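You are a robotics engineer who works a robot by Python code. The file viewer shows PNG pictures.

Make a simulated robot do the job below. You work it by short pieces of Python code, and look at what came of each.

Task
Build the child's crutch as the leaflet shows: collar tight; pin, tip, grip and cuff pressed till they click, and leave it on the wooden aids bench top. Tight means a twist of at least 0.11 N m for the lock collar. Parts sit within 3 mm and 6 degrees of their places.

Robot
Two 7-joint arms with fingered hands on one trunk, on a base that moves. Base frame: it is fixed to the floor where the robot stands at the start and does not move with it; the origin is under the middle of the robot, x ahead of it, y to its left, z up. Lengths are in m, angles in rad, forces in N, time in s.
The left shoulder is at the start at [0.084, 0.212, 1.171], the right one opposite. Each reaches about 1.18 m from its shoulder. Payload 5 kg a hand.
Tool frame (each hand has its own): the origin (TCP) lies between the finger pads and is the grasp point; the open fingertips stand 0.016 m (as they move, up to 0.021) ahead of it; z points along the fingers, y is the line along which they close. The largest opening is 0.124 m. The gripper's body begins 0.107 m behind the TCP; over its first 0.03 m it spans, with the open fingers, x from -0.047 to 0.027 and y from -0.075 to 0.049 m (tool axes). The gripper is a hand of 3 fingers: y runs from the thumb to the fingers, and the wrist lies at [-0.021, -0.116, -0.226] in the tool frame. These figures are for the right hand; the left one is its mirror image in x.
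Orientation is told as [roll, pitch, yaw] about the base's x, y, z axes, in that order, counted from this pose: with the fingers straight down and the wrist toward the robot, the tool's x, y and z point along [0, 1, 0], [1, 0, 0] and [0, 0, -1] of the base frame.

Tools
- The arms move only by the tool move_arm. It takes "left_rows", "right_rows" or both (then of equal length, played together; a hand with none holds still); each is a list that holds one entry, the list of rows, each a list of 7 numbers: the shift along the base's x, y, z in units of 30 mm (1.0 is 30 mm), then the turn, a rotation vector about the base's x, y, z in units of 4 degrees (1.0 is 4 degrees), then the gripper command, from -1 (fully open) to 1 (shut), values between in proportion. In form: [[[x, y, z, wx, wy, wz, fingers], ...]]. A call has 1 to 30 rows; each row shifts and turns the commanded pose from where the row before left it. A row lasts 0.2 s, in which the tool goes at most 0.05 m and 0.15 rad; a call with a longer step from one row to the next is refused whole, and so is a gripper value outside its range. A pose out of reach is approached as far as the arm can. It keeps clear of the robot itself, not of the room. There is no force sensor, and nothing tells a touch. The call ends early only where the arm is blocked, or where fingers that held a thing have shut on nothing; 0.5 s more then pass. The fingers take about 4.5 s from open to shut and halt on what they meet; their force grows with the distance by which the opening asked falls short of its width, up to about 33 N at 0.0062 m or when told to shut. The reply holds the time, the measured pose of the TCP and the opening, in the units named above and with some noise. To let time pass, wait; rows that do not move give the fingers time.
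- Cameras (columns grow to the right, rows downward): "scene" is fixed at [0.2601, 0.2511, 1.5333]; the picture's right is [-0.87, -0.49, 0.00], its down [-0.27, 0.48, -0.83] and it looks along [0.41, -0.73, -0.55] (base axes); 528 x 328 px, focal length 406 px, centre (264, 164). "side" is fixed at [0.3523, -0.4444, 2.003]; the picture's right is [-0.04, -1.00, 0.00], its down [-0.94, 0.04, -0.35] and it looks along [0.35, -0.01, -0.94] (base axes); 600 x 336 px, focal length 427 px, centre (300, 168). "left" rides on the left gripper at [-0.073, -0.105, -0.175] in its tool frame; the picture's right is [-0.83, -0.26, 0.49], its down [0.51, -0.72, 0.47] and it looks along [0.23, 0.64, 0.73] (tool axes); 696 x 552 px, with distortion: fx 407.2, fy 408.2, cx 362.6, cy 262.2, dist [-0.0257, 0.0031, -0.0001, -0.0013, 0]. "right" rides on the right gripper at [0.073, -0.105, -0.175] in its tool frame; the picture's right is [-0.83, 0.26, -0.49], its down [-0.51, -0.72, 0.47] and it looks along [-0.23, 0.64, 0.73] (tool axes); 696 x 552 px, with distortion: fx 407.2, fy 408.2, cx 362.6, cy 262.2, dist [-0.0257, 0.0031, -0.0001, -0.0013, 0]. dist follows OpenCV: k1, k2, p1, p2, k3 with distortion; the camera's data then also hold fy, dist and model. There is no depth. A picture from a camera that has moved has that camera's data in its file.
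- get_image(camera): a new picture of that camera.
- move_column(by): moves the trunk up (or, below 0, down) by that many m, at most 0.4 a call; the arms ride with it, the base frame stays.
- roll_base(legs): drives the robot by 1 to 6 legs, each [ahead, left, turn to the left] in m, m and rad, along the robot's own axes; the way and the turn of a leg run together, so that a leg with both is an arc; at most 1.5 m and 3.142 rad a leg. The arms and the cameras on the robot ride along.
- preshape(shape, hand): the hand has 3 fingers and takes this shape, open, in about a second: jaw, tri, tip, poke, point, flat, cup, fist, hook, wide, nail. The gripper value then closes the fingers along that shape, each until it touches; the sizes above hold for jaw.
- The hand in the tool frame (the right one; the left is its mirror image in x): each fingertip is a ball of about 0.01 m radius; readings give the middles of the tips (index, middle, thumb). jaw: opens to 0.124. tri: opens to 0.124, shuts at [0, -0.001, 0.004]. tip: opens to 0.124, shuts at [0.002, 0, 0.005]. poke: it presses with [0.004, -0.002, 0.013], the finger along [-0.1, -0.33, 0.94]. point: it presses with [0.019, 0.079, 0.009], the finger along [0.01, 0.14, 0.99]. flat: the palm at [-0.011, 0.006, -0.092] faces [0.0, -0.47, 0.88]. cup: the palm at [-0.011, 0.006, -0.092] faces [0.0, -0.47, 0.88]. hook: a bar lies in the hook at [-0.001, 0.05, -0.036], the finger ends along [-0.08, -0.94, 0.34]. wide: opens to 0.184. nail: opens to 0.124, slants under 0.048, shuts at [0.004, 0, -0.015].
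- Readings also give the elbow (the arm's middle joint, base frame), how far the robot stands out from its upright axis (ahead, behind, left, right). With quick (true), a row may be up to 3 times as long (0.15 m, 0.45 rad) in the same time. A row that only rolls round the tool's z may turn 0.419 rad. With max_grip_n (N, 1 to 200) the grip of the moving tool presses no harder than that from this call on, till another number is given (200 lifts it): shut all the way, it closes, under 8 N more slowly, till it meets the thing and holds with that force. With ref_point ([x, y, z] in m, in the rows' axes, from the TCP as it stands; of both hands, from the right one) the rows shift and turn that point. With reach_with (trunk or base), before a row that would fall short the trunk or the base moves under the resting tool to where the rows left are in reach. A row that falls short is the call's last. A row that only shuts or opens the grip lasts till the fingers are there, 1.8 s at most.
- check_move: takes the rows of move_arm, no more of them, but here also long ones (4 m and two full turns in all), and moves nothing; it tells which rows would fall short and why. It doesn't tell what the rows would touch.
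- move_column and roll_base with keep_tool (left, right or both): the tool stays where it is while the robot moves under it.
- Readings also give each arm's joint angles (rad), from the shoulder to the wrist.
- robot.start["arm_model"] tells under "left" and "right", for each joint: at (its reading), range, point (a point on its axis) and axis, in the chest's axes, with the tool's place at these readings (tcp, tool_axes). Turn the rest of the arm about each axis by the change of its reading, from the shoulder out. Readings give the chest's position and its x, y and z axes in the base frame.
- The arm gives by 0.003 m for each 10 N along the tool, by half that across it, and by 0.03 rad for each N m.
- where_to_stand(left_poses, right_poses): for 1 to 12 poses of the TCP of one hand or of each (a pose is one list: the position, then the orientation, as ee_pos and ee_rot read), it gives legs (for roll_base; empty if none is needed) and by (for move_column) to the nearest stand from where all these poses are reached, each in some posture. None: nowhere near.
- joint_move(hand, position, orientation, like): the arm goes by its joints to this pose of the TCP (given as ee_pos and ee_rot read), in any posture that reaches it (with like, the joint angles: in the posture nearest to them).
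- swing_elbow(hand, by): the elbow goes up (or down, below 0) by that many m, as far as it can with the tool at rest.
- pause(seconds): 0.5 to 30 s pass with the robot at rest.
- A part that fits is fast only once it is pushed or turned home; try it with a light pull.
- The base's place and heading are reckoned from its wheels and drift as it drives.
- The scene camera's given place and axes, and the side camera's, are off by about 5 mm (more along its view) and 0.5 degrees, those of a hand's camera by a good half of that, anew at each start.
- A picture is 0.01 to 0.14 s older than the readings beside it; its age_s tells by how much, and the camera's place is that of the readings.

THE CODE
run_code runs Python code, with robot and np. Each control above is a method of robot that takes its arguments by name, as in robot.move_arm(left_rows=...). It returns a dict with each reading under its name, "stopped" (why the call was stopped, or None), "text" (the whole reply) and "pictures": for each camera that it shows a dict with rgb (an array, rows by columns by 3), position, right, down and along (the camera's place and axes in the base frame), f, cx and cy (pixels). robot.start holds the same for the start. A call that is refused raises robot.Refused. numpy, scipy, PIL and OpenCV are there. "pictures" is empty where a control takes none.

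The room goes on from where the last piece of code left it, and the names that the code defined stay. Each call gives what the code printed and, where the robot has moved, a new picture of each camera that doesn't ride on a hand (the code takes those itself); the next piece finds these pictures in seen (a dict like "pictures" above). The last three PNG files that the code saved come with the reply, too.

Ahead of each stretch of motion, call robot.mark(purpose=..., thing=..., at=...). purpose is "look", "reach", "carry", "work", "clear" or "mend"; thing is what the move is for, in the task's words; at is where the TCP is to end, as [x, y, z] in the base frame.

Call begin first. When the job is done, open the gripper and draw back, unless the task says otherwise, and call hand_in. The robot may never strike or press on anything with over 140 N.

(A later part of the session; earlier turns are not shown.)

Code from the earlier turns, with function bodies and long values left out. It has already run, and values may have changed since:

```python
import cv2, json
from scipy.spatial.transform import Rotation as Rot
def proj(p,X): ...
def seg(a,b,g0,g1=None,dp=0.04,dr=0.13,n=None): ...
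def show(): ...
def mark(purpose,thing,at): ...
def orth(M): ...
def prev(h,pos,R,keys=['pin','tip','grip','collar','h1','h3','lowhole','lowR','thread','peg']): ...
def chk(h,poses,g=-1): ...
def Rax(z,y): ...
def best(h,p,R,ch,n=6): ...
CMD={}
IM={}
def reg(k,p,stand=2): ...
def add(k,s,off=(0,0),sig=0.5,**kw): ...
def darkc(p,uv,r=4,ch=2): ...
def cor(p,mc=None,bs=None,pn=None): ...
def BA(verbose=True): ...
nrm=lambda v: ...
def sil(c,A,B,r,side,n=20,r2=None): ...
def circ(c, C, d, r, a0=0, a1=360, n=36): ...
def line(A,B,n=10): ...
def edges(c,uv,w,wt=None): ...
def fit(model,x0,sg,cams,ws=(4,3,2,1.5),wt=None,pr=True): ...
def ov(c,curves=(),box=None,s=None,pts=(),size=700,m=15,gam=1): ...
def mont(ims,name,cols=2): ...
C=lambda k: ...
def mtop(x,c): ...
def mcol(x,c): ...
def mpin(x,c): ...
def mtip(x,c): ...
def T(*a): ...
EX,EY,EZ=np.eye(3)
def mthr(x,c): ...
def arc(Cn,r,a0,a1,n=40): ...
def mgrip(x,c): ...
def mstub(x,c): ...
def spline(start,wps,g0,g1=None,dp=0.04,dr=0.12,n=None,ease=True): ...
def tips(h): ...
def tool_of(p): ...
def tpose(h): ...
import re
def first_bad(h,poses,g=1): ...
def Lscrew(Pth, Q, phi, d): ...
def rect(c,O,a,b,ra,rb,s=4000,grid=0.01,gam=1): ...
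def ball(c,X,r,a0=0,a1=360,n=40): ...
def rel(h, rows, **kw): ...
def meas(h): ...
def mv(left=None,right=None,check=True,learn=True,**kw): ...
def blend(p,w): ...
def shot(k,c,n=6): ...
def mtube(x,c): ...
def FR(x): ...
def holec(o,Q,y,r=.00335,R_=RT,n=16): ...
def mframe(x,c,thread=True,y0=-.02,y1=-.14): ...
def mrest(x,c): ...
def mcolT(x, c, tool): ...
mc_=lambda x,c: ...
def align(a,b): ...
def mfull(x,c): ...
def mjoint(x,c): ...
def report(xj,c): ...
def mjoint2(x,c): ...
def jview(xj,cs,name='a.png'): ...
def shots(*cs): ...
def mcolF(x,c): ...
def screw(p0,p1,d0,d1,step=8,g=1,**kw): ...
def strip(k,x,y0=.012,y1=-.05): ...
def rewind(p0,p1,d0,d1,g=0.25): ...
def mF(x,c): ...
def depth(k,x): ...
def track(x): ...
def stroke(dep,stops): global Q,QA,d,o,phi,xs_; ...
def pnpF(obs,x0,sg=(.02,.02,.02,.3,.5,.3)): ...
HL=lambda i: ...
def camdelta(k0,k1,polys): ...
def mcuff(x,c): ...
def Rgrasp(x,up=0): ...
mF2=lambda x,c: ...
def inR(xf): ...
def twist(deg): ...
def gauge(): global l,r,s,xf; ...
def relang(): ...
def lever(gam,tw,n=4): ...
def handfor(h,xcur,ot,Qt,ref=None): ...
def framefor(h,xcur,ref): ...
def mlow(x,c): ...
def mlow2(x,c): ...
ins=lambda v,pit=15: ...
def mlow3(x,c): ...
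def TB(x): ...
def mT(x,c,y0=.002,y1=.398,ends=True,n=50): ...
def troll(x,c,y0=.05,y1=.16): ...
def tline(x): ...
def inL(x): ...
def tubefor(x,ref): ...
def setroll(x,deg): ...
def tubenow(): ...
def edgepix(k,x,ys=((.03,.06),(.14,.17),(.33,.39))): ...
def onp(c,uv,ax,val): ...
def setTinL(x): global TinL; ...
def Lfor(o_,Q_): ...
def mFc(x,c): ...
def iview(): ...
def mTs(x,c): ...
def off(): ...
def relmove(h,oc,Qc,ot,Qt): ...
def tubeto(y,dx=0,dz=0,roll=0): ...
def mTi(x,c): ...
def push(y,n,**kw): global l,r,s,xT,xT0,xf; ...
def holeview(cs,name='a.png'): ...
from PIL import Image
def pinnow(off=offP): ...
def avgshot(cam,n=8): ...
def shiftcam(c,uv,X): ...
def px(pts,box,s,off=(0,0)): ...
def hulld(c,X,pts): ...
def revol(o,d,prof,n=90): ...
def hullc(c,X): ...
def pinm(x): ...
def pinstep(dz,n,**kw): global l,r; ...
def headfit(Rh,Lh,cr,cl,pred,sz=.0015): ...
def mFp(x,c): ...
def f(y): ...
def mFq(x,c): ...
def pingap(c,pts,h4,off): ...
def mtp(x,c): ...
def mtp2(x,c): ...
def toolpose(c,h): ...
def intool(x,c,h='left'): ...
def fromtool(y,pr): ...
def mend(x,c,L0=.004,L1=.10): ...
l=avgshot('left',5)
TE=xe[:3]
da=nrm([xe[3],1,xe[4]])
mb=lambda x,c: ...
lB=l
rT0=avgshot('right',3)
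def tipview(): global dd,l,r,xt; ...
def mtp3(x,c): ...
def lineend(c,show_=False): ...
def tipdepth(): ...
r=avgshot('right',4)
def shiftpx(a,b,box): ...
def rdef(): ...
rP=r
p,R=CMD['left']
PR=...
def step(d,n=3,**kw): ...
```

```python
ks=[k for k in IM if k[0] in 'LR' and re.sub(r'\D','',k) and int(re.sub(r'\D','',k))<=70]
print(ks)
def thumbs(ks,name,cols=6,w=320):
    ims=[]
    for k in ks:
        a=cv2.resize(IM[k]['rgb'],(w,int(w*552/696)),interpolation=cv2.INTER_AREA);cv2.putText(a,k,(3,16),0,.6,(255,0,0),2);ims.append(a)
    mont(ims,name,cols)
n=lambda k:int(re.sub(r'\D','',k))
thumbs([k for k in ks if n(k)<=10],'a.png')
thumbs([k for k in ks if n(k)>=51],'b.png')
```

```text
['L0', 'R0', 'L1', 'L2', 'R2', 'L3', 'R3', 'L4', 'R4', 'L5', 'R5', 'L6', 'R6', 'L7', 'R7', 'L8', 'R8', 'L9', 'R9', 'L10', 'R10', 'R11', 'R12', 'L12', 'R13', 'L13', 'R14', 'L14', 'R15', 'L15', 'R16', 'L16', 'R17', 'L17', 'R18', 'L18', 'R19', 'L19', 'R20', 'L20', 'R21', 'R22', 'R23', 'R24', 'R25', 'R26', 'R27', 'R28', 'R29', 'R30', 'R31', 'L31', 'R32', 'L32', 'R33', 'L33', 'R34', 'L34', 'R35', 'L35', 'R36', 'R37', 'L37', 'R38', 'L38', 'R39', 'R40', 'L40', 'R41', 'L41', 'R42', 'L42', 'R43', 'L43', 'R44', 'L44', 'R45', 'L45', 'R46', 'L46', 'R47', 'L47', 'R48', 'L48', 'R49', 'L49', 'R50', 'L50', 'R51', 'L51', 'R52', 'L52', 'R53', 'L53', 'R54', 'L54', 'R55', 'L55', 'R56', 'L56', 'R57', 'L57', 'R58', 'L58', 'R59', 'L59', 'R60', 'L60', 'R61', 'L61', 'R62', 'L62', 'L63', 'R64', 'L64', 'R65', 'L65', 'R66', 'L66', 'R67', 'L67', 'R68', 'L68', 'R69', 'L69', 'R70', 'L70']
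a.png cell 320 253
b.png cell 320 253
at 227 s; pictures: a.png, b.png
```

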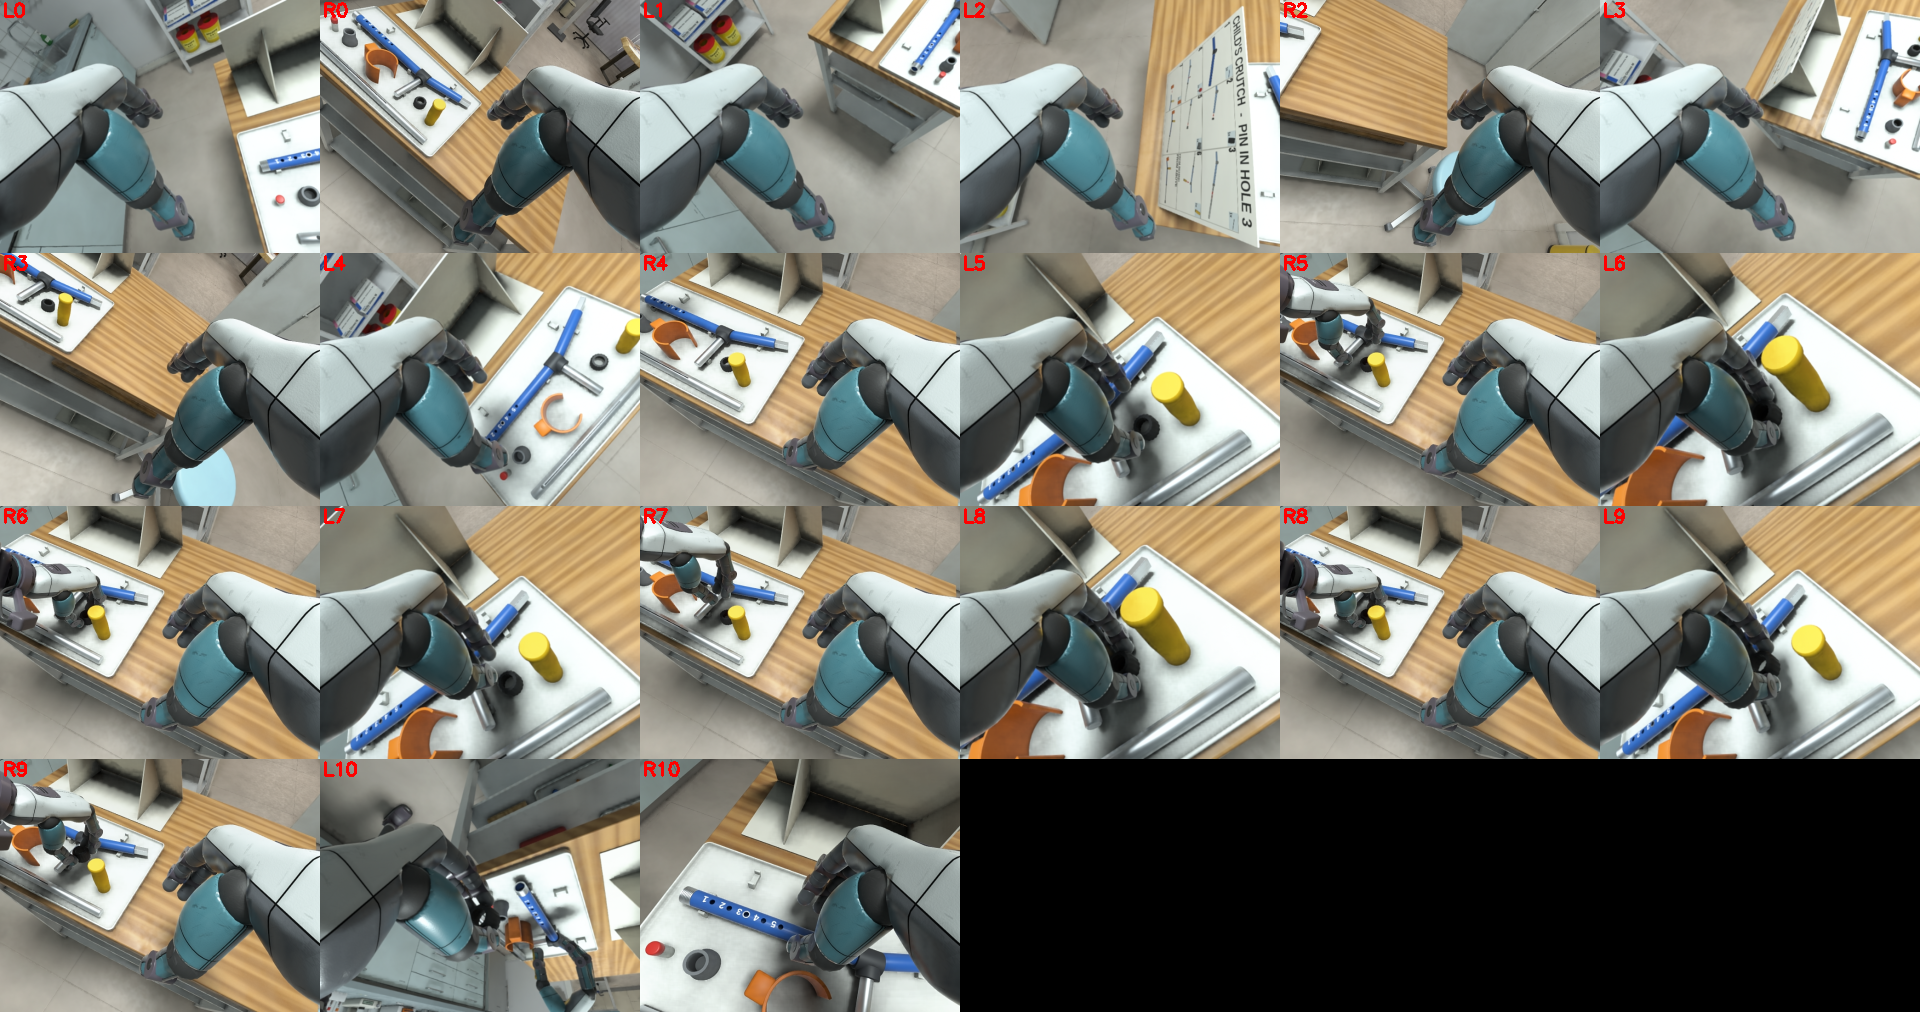

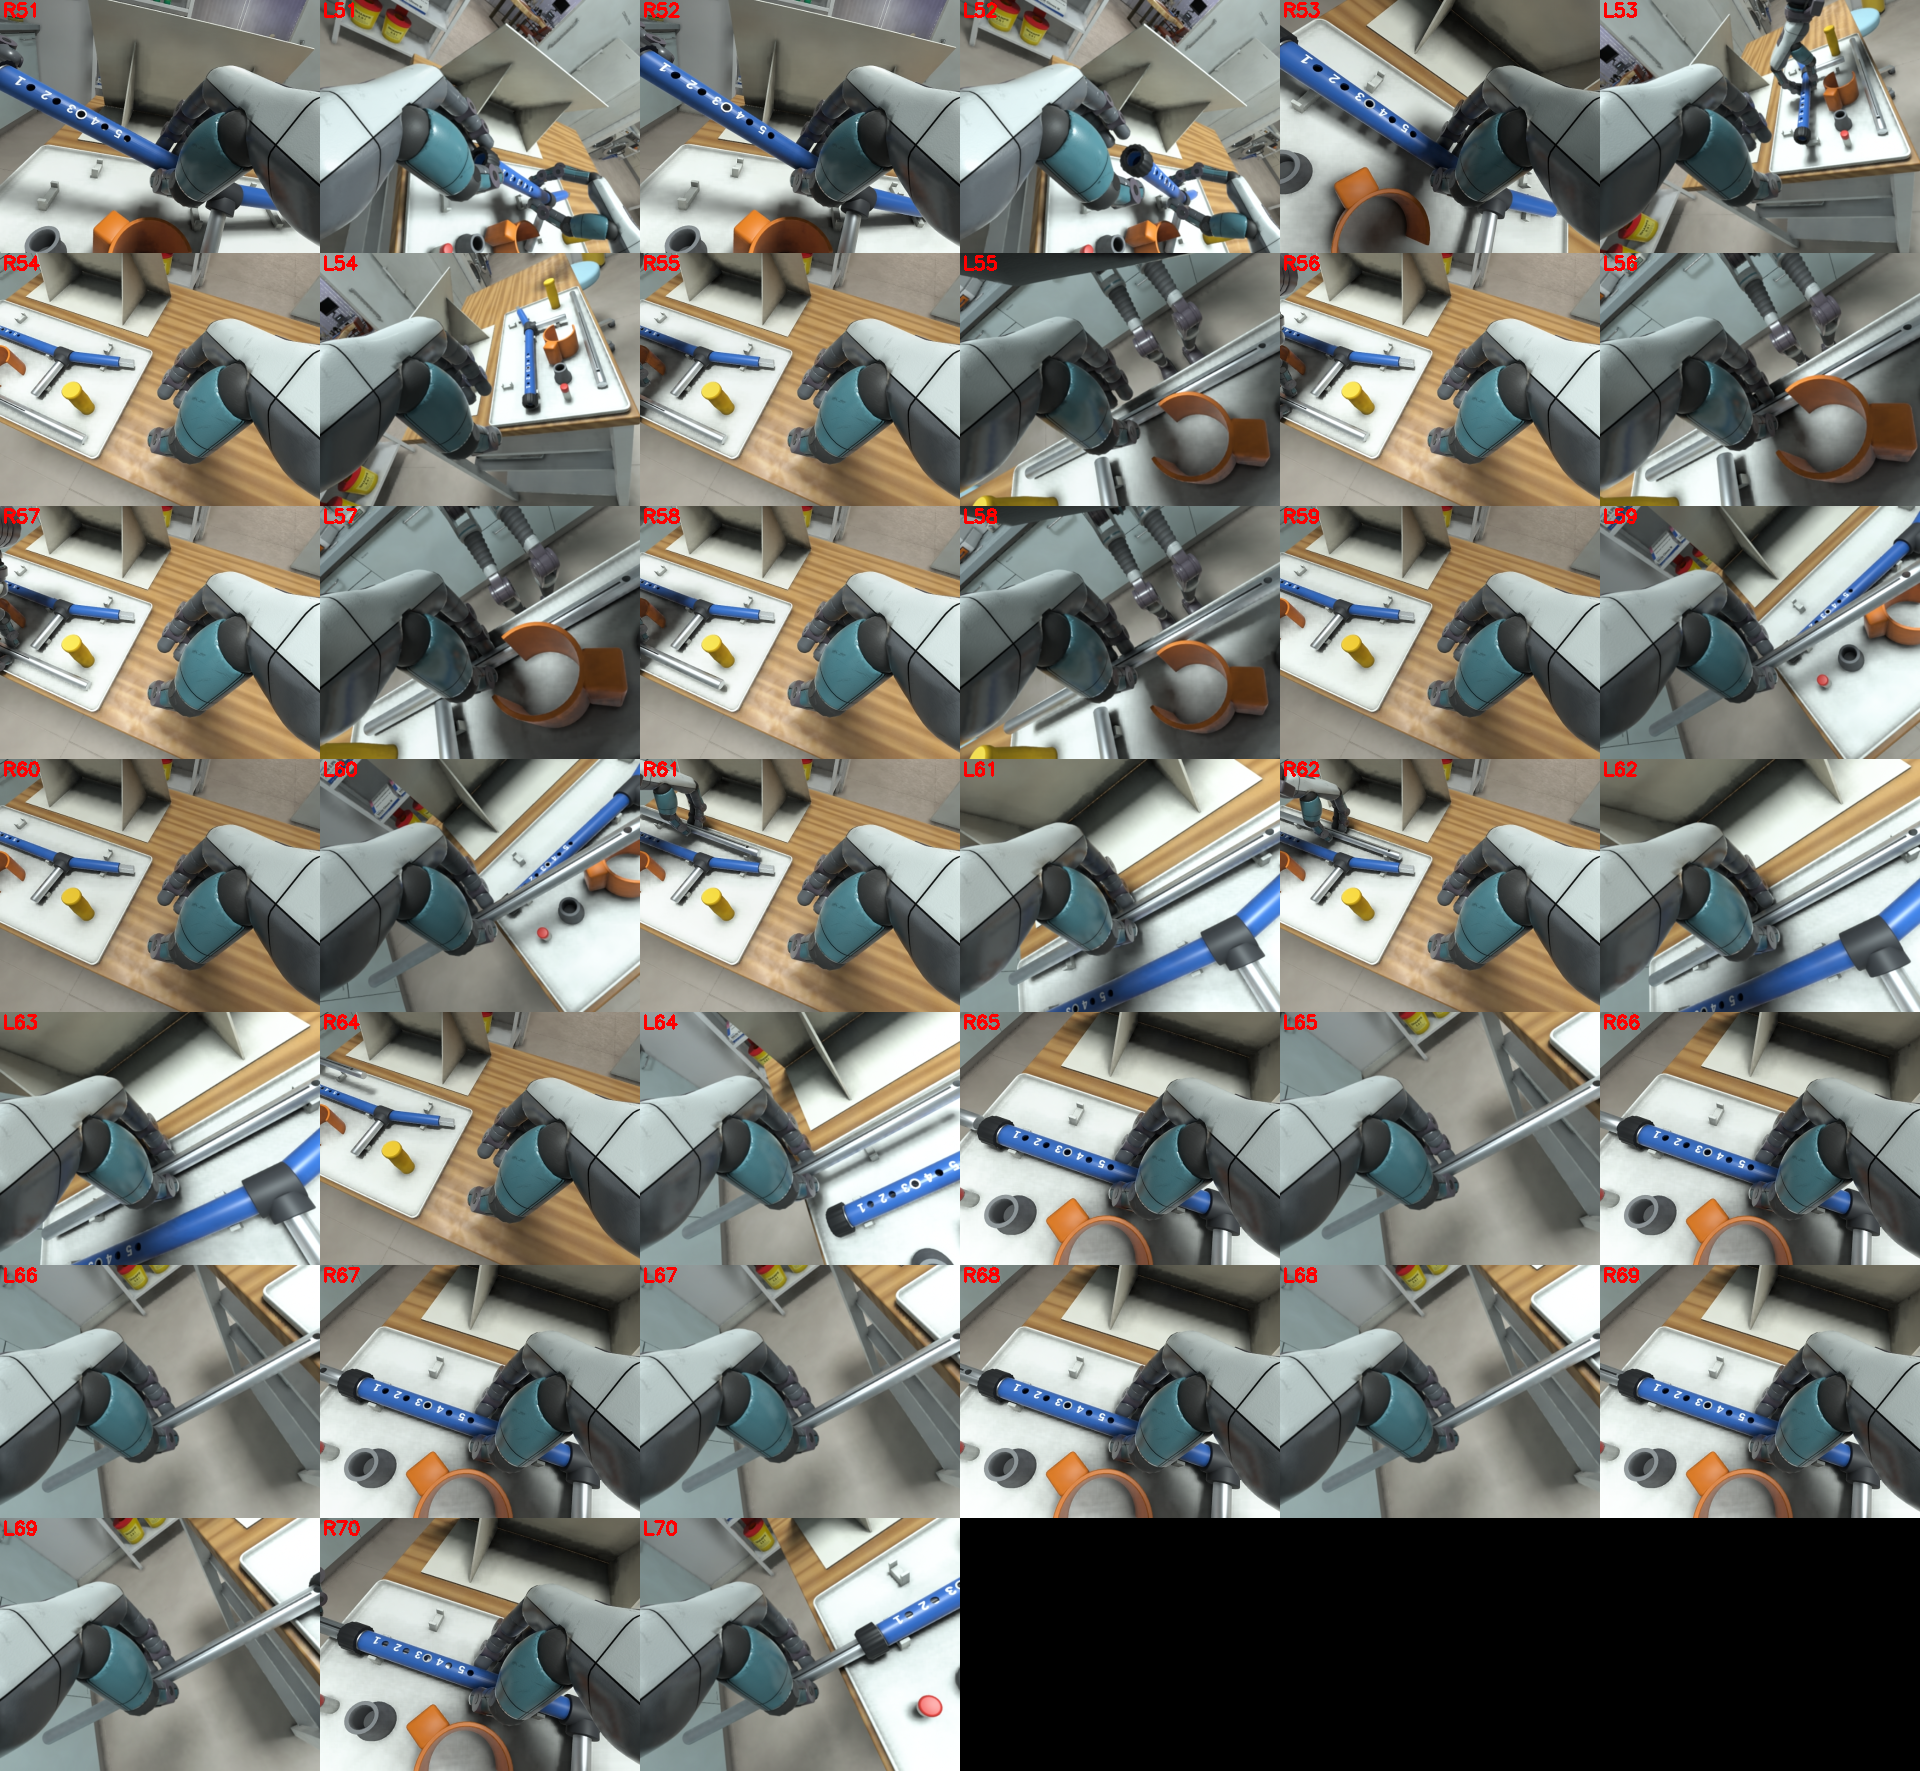

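```python
a=IM['L2']['rgb'];k=696/320
src=np.array([[(1241-960)*k,7*k],[(1259-960)*k,247*k],[(1159-960)*k,204*k],[(1168-960)*k,71*k]],np.float32)
W_,H_=1900,1300
M=cv2.getPerspectiveTransform(src,np.array([[20,20],[W_-20,20],[W_-20,H_-20],[20,H_-20]],np.float32))
Image.fromarray(cv2.warpPerspective(a,M,(W_,H_),flags=cv2.INTER_CUBIC)).save('a.png')
mont([ov(C('L61'),box=(540,110,696,240),s=6,gam=.8),ov(C('L54'),box=(560,220,650,310),s=8),ov(C('L4'),box=(440,470,530,552),s=8),ov(C('R61'),box=(180,170,290,240),s=8)],'b.png')
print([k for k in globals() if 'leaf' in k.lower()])
```

```text
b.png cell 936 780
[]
at 227 s; pictures: a.png, b.png
```

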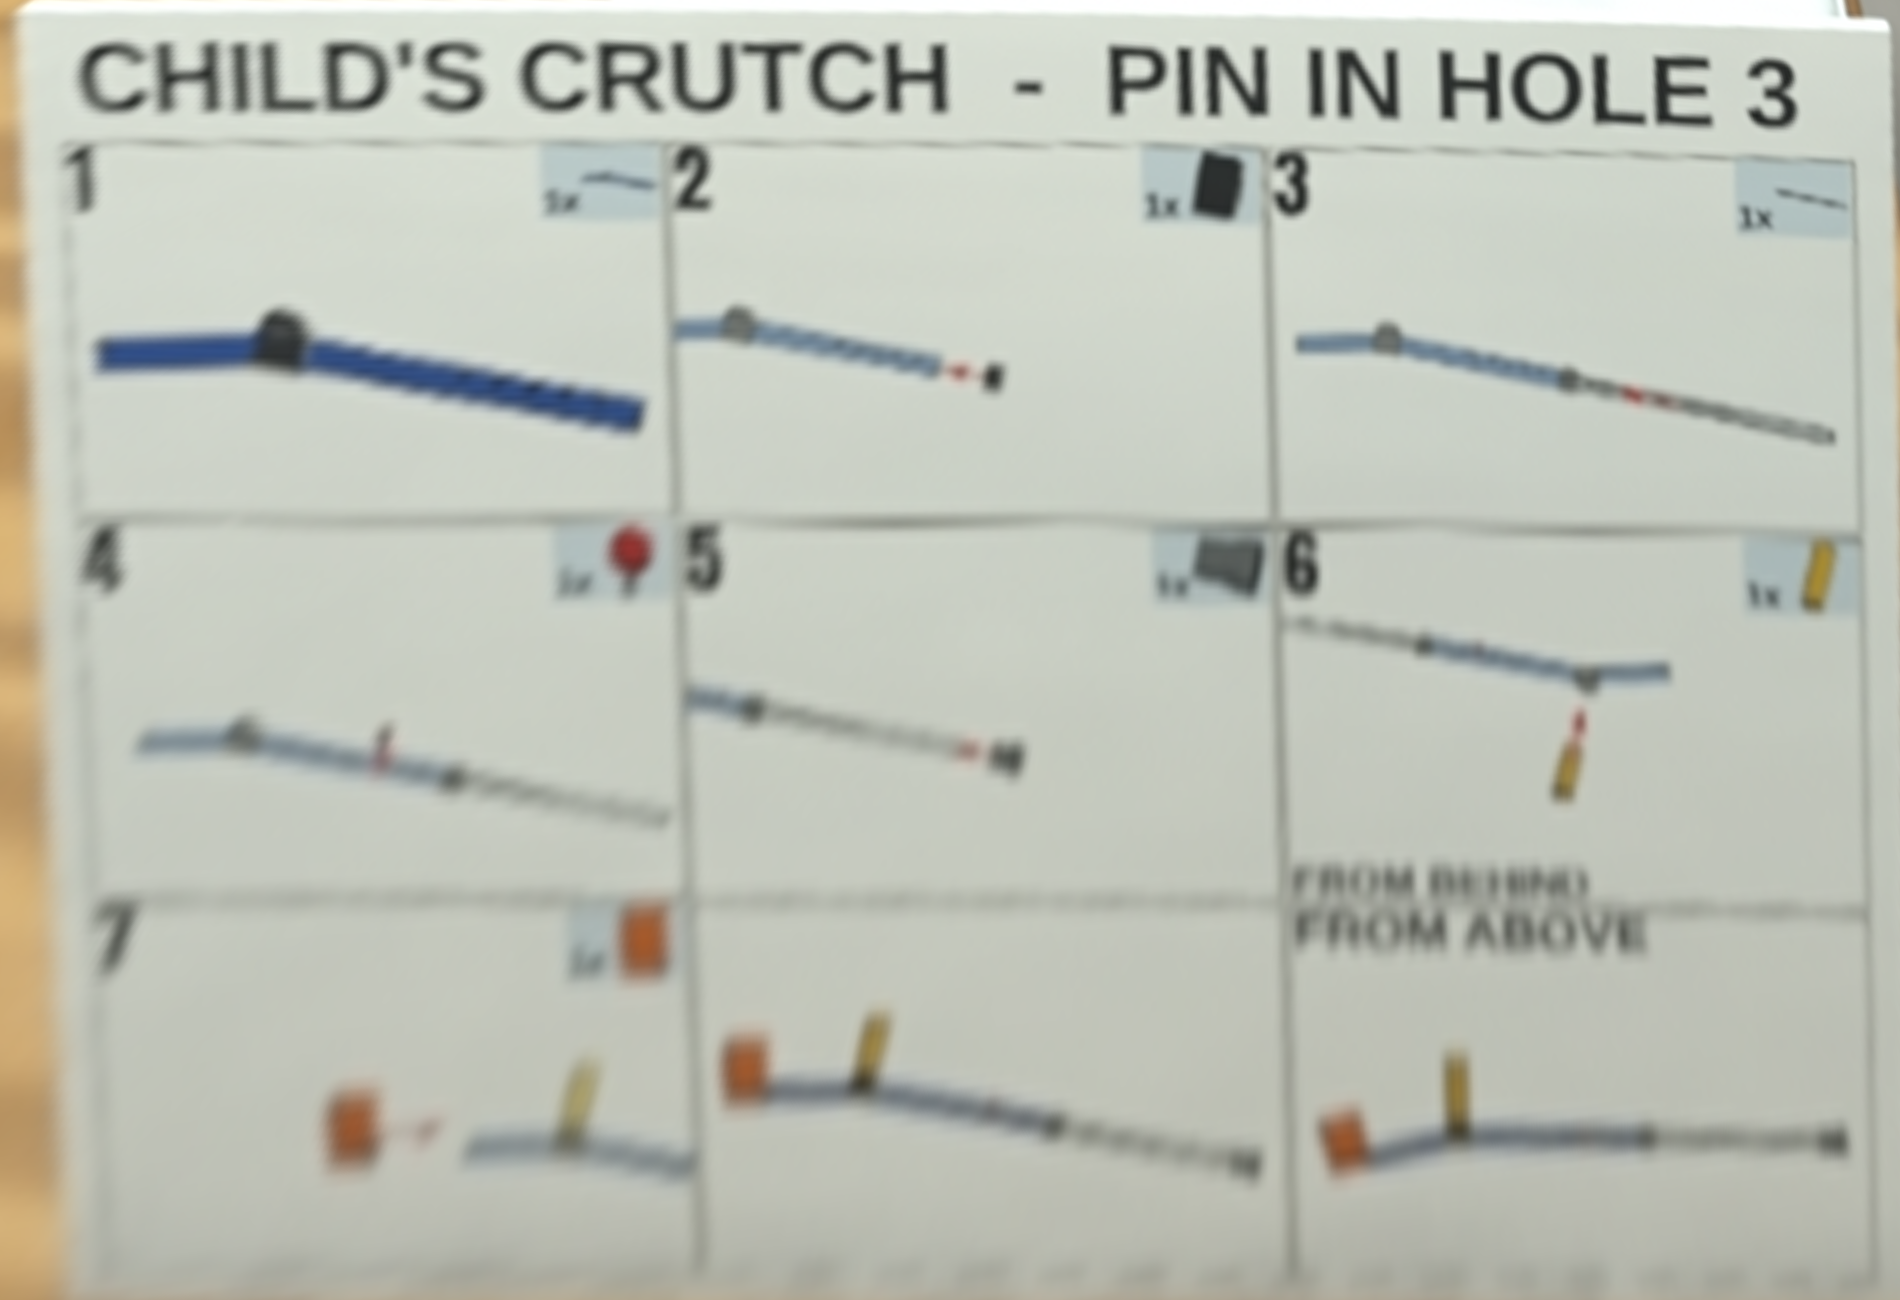

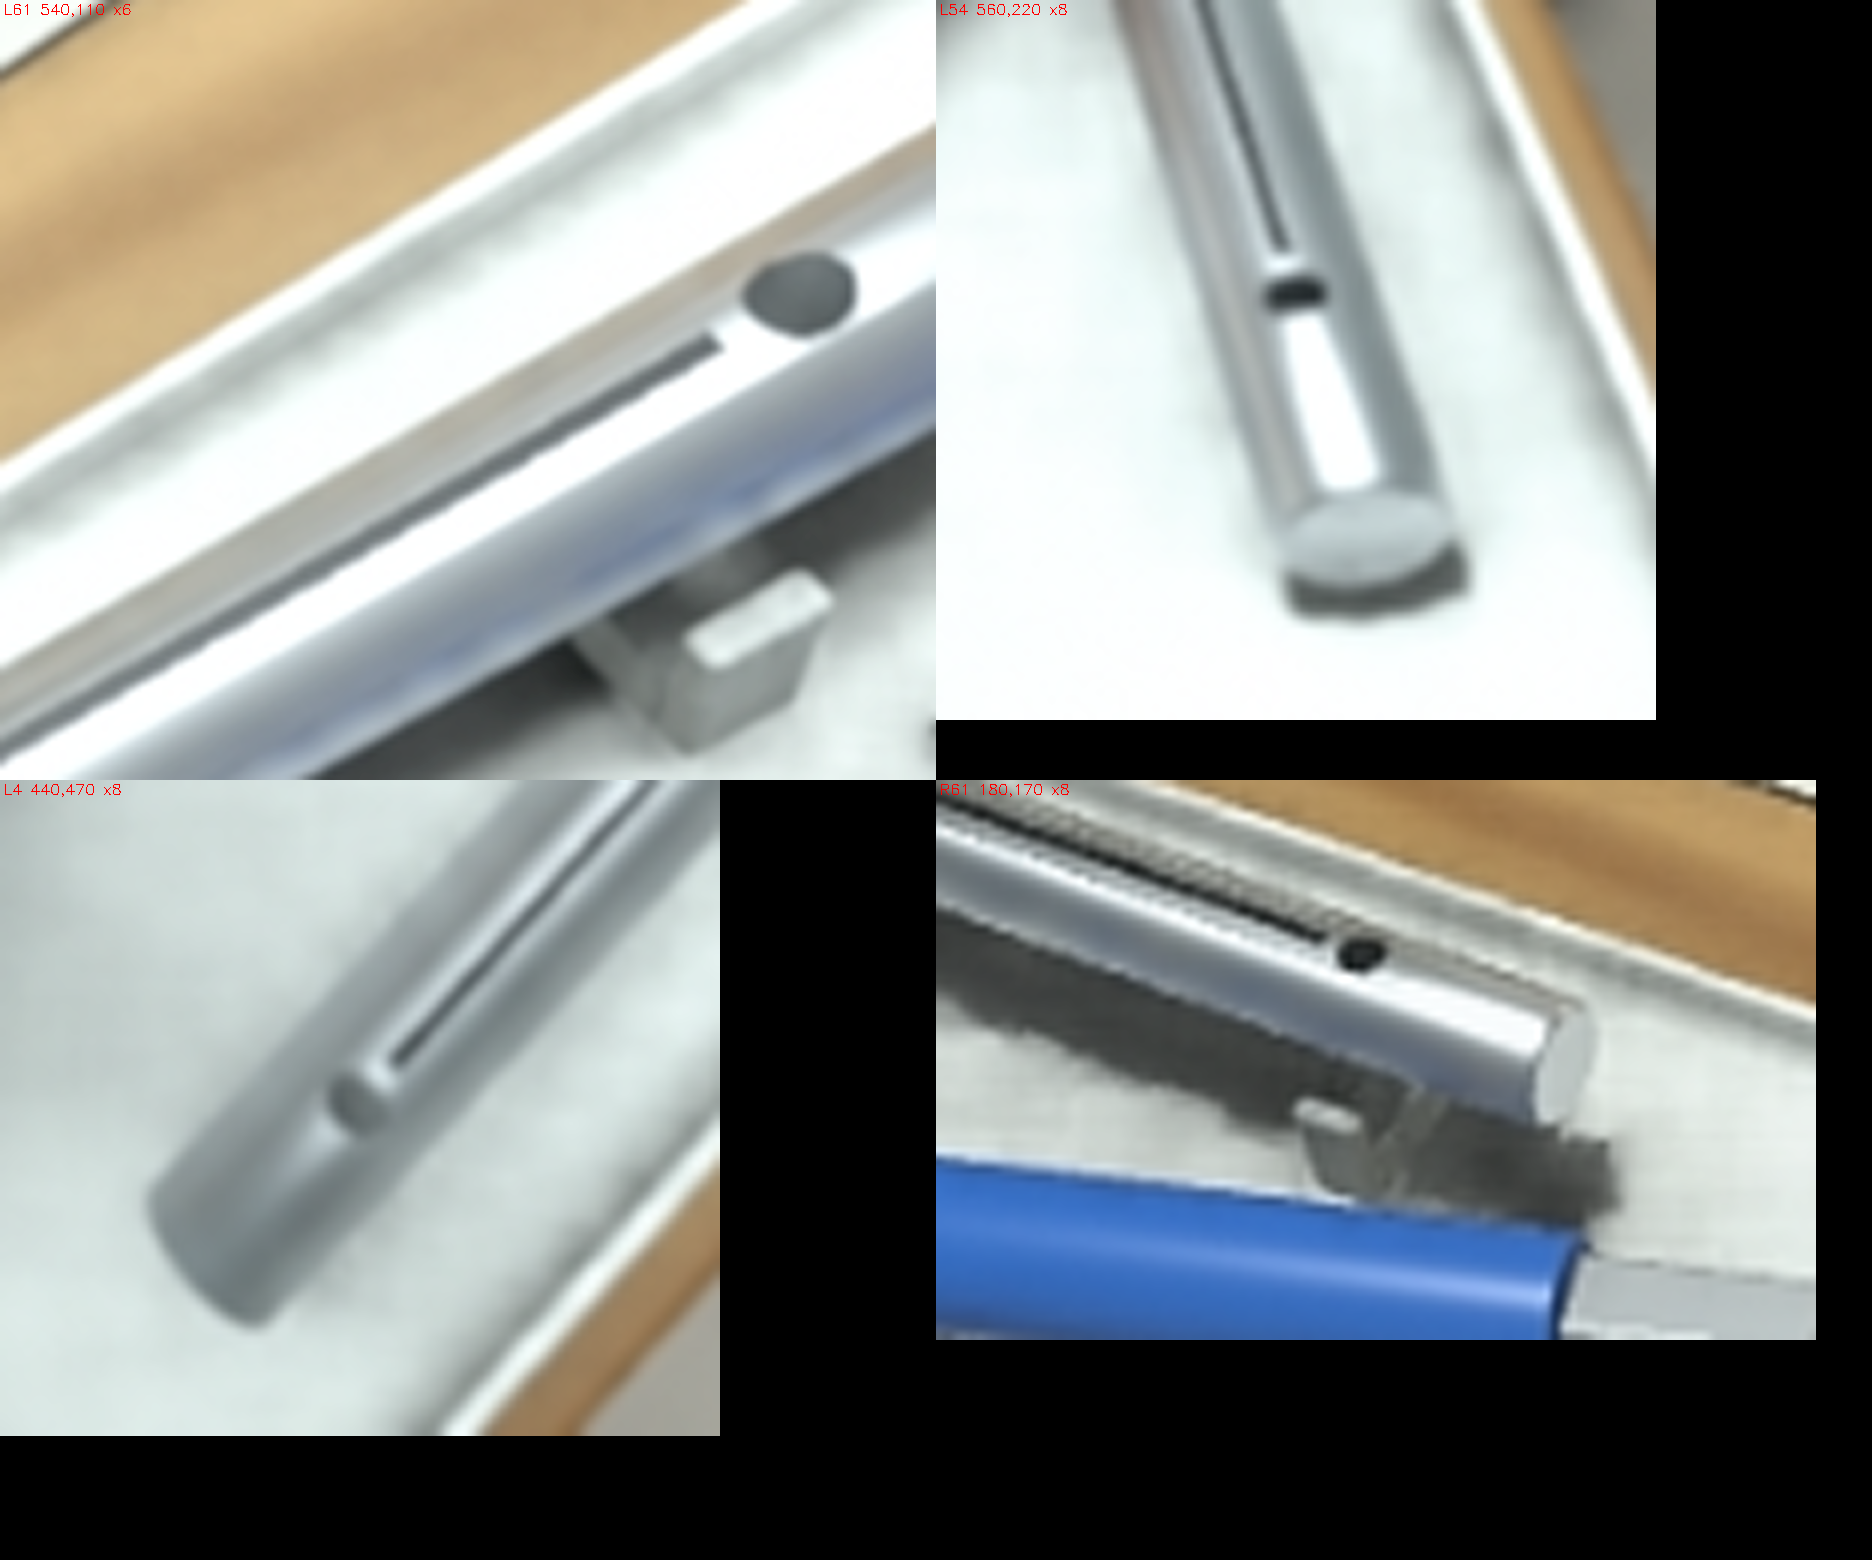

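```python
ax2=nrm(proj(lB,TE-da*.01)-proj(lB,TE+da*.01));print(ax2)
def lgauge(ks):
    for k in ks:
        c=C(k);a=shiftpx(lB,c,(352,366,388,412));b=shiftpx(lB,c,(325,255,362,300));print(k,'thumb',a.round(2),(a@ax2).round(2),'index',b.round(2),(b@ax2).round(2))
lgauge(['L222','L244','L252','L274','L282'])
for k in ('R246','R254','R276','R284'): print(k,shiftpx(rT0,C(k),(245,285,325,365)).round(2),shiftpx(rT0,C(k),(40,140,110,190)).round(2),shiftpx(rT0,C(k),(328,372,375,420)).round(2))
PL=[([(0,0),(330,0),(330,90),(230,130),(0,180)],0.),([(130,440),(360,450),(410,552),(90,552)],0.),([(620,100),(696,40),(696,200)],0.2)]
for k in ('L244','L252','L274','L282'): print(k,np.round((IM[k]['ee']['left'][0]-IM[k]['cmd']['left'][0])*1000,1),np.round((IM[k]['tool']['left'][0]-IM[k]['cmd']['left'][0])*1000,1),Rot.from_matrix(IM[k]['tool']['left'][1]@IM[k]['cmd']['left'][1].T).as_rotvec().round(4))
show()
```

```text
[ 0.6444 -0.7647]
L222 thumb [ 0.9  -0.03] 0.6 index [-0.84  0.08] -0.61
L244 thumb [-0.02  0.09] -0.08 index [-0.06 -0.08] 0.02
L252 thumb [-1.55  0.78] -1.59 index [0.96 0.52] 0.22
L274 thumb [-0.08 -0.45] 0.29 index [0.85 0.3 ] 0.32
L282 thumb [ 1.3  -1.01] 1.6 index [0.87 0.33] 0.31
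R246 [-0.11  0.21] [0.01 0.75] [ 0.08 -0.03]
R254 [0.38 1.55] [-1.23  1.97] [ 0.76 -0.8 ]
R276 [0.18 1.01] [-0.69  1.63] [ 0.64 -1.17]
R284 [0.15 0.94] [-0.46  1.66] [ 0.66 -1.08]
L244 [-1.5 -0.1  0.8] [-0.4 -0.2  1.4] [0.0014 0.0009 0.002 ]
L252 [-0.8  1.7  0.1] [ 0.4  1.  -0.4] [0.0025 0.0014 0.0041]
L274 [-1.1  1.9  0.4] [-0.4  0.3 -0.1] [0.0006 0.0017 0.0028]
L282 [-0.9 -0.3  0.4] [-0.3 -0.3  0.1] [0.0003 0.0007 0.0013]
t 226.9 stopped None base [0.0204, -0.0288, -0.265] chest [0.0864, -0.0451, 1.1848]
left [0.8132 0.3352 0.8771] [21.1 12.1 -7.8] w 0.0222 q [2.327, 0.962, -1.972, 1.777, 1.082, -1.187, 0.674] elb [0.4116 0.5631 1.2221]
right [ 0.8111 -0.2536  0.8806] [17.8  1.9 14.9] w 0.019 q [-0.853, 2.122, 1.178, 1.772, 1.538, -0.635, 0.62] elb [ 0.3884 -0.6233  1.2041]
at 227 s; pictures: none, as the robot has not moved
```

```python
step(.007);lgauge([l['key']])
```

```text
left err mm [-0.9 -0.4  1.1] deg [0.01 0.08 0.24] w 0.022 [[-0.008, 0.0192, 0.0051], [0.0166, 0.0218, 0.005], [-0.002, -0.0235, 0.0038]]
fit [ 0.8091  0.332   0.8753 -0.0198 -0.9998  0.003 ] sd(e-3) [ 0.32  0.55  0.56 17.29  1.   18.58] n 29 med 0.46
slip [0.0002 0.0019 0.0006] depth (fixed tube) 0.008843389745135407
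b.png cell 940 750
line end (array([0.8071, 0.2006, 0.8761]), np.float64(-3.0000000000000004)) depth 0.007633938298120396
right defl (array([ 0.08, -0.22,  0.87,  0.37,  1.88, -1.11]), np.float32(1.07))
L290 thumb [ 2.05 -1.55] 2.5 index [0.31 0.42] -0.12
at 228 s; pictures: scene, side, b.png
```

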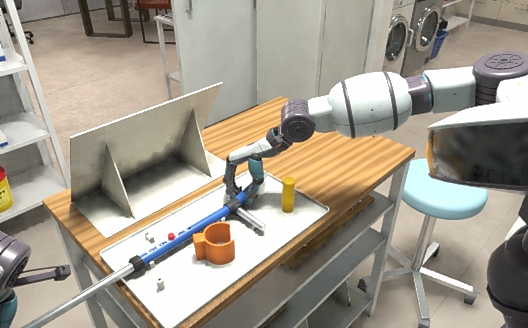

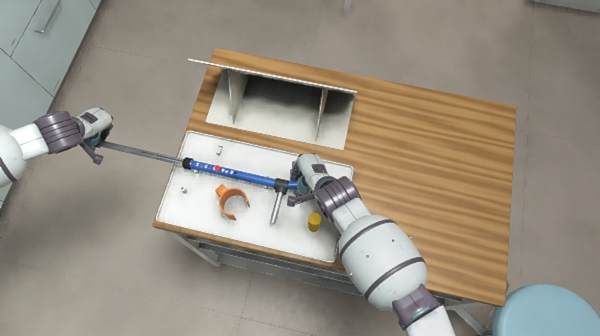

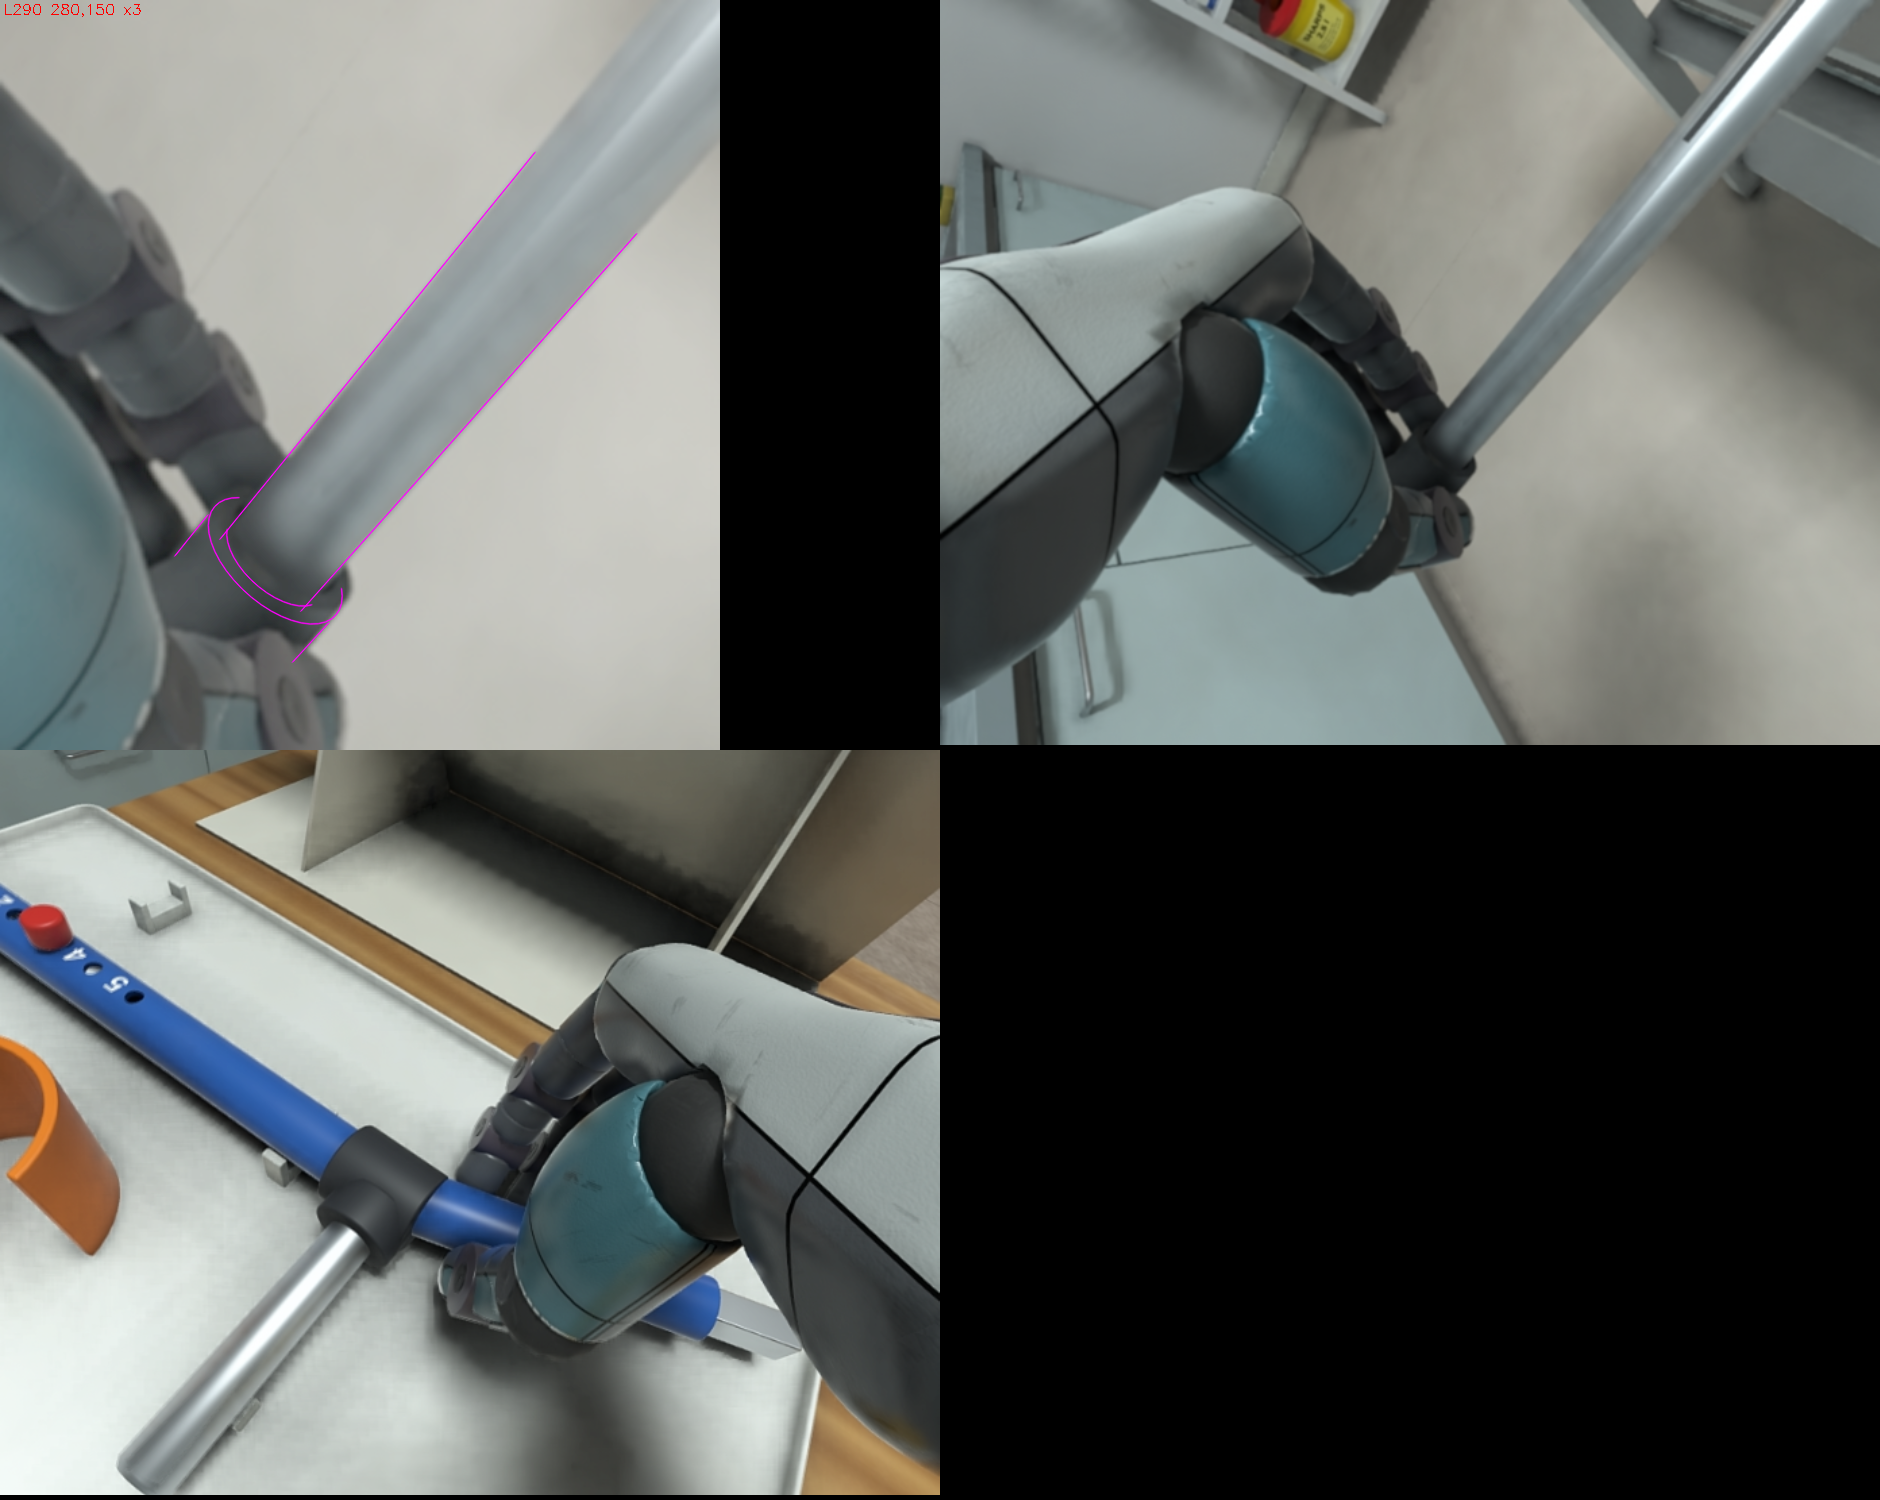

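```python
r=avgshot('right',4);dd=avgshot('side',4)
rs=[rT0,C('R246'),rP,C('R276'),C('R284'),r]
mont([ov(c,box=(50,148,120,196),s=9,gam=.45) for c in rs],'a.png',3)
ds=[C(k) for k in('D237','D248','D266','D278','D286')]+[dd]
mont([rect(c,TE+[0,0,.008],-da,-EX,(-.05,.42),(-.025,.025),s=4000,grid=.02) for c in ds],'b.png',1)
```

```text
a.png cell 630 432
b.png cell 1880 200
at 228 s; pictures: a.png, b.png
```

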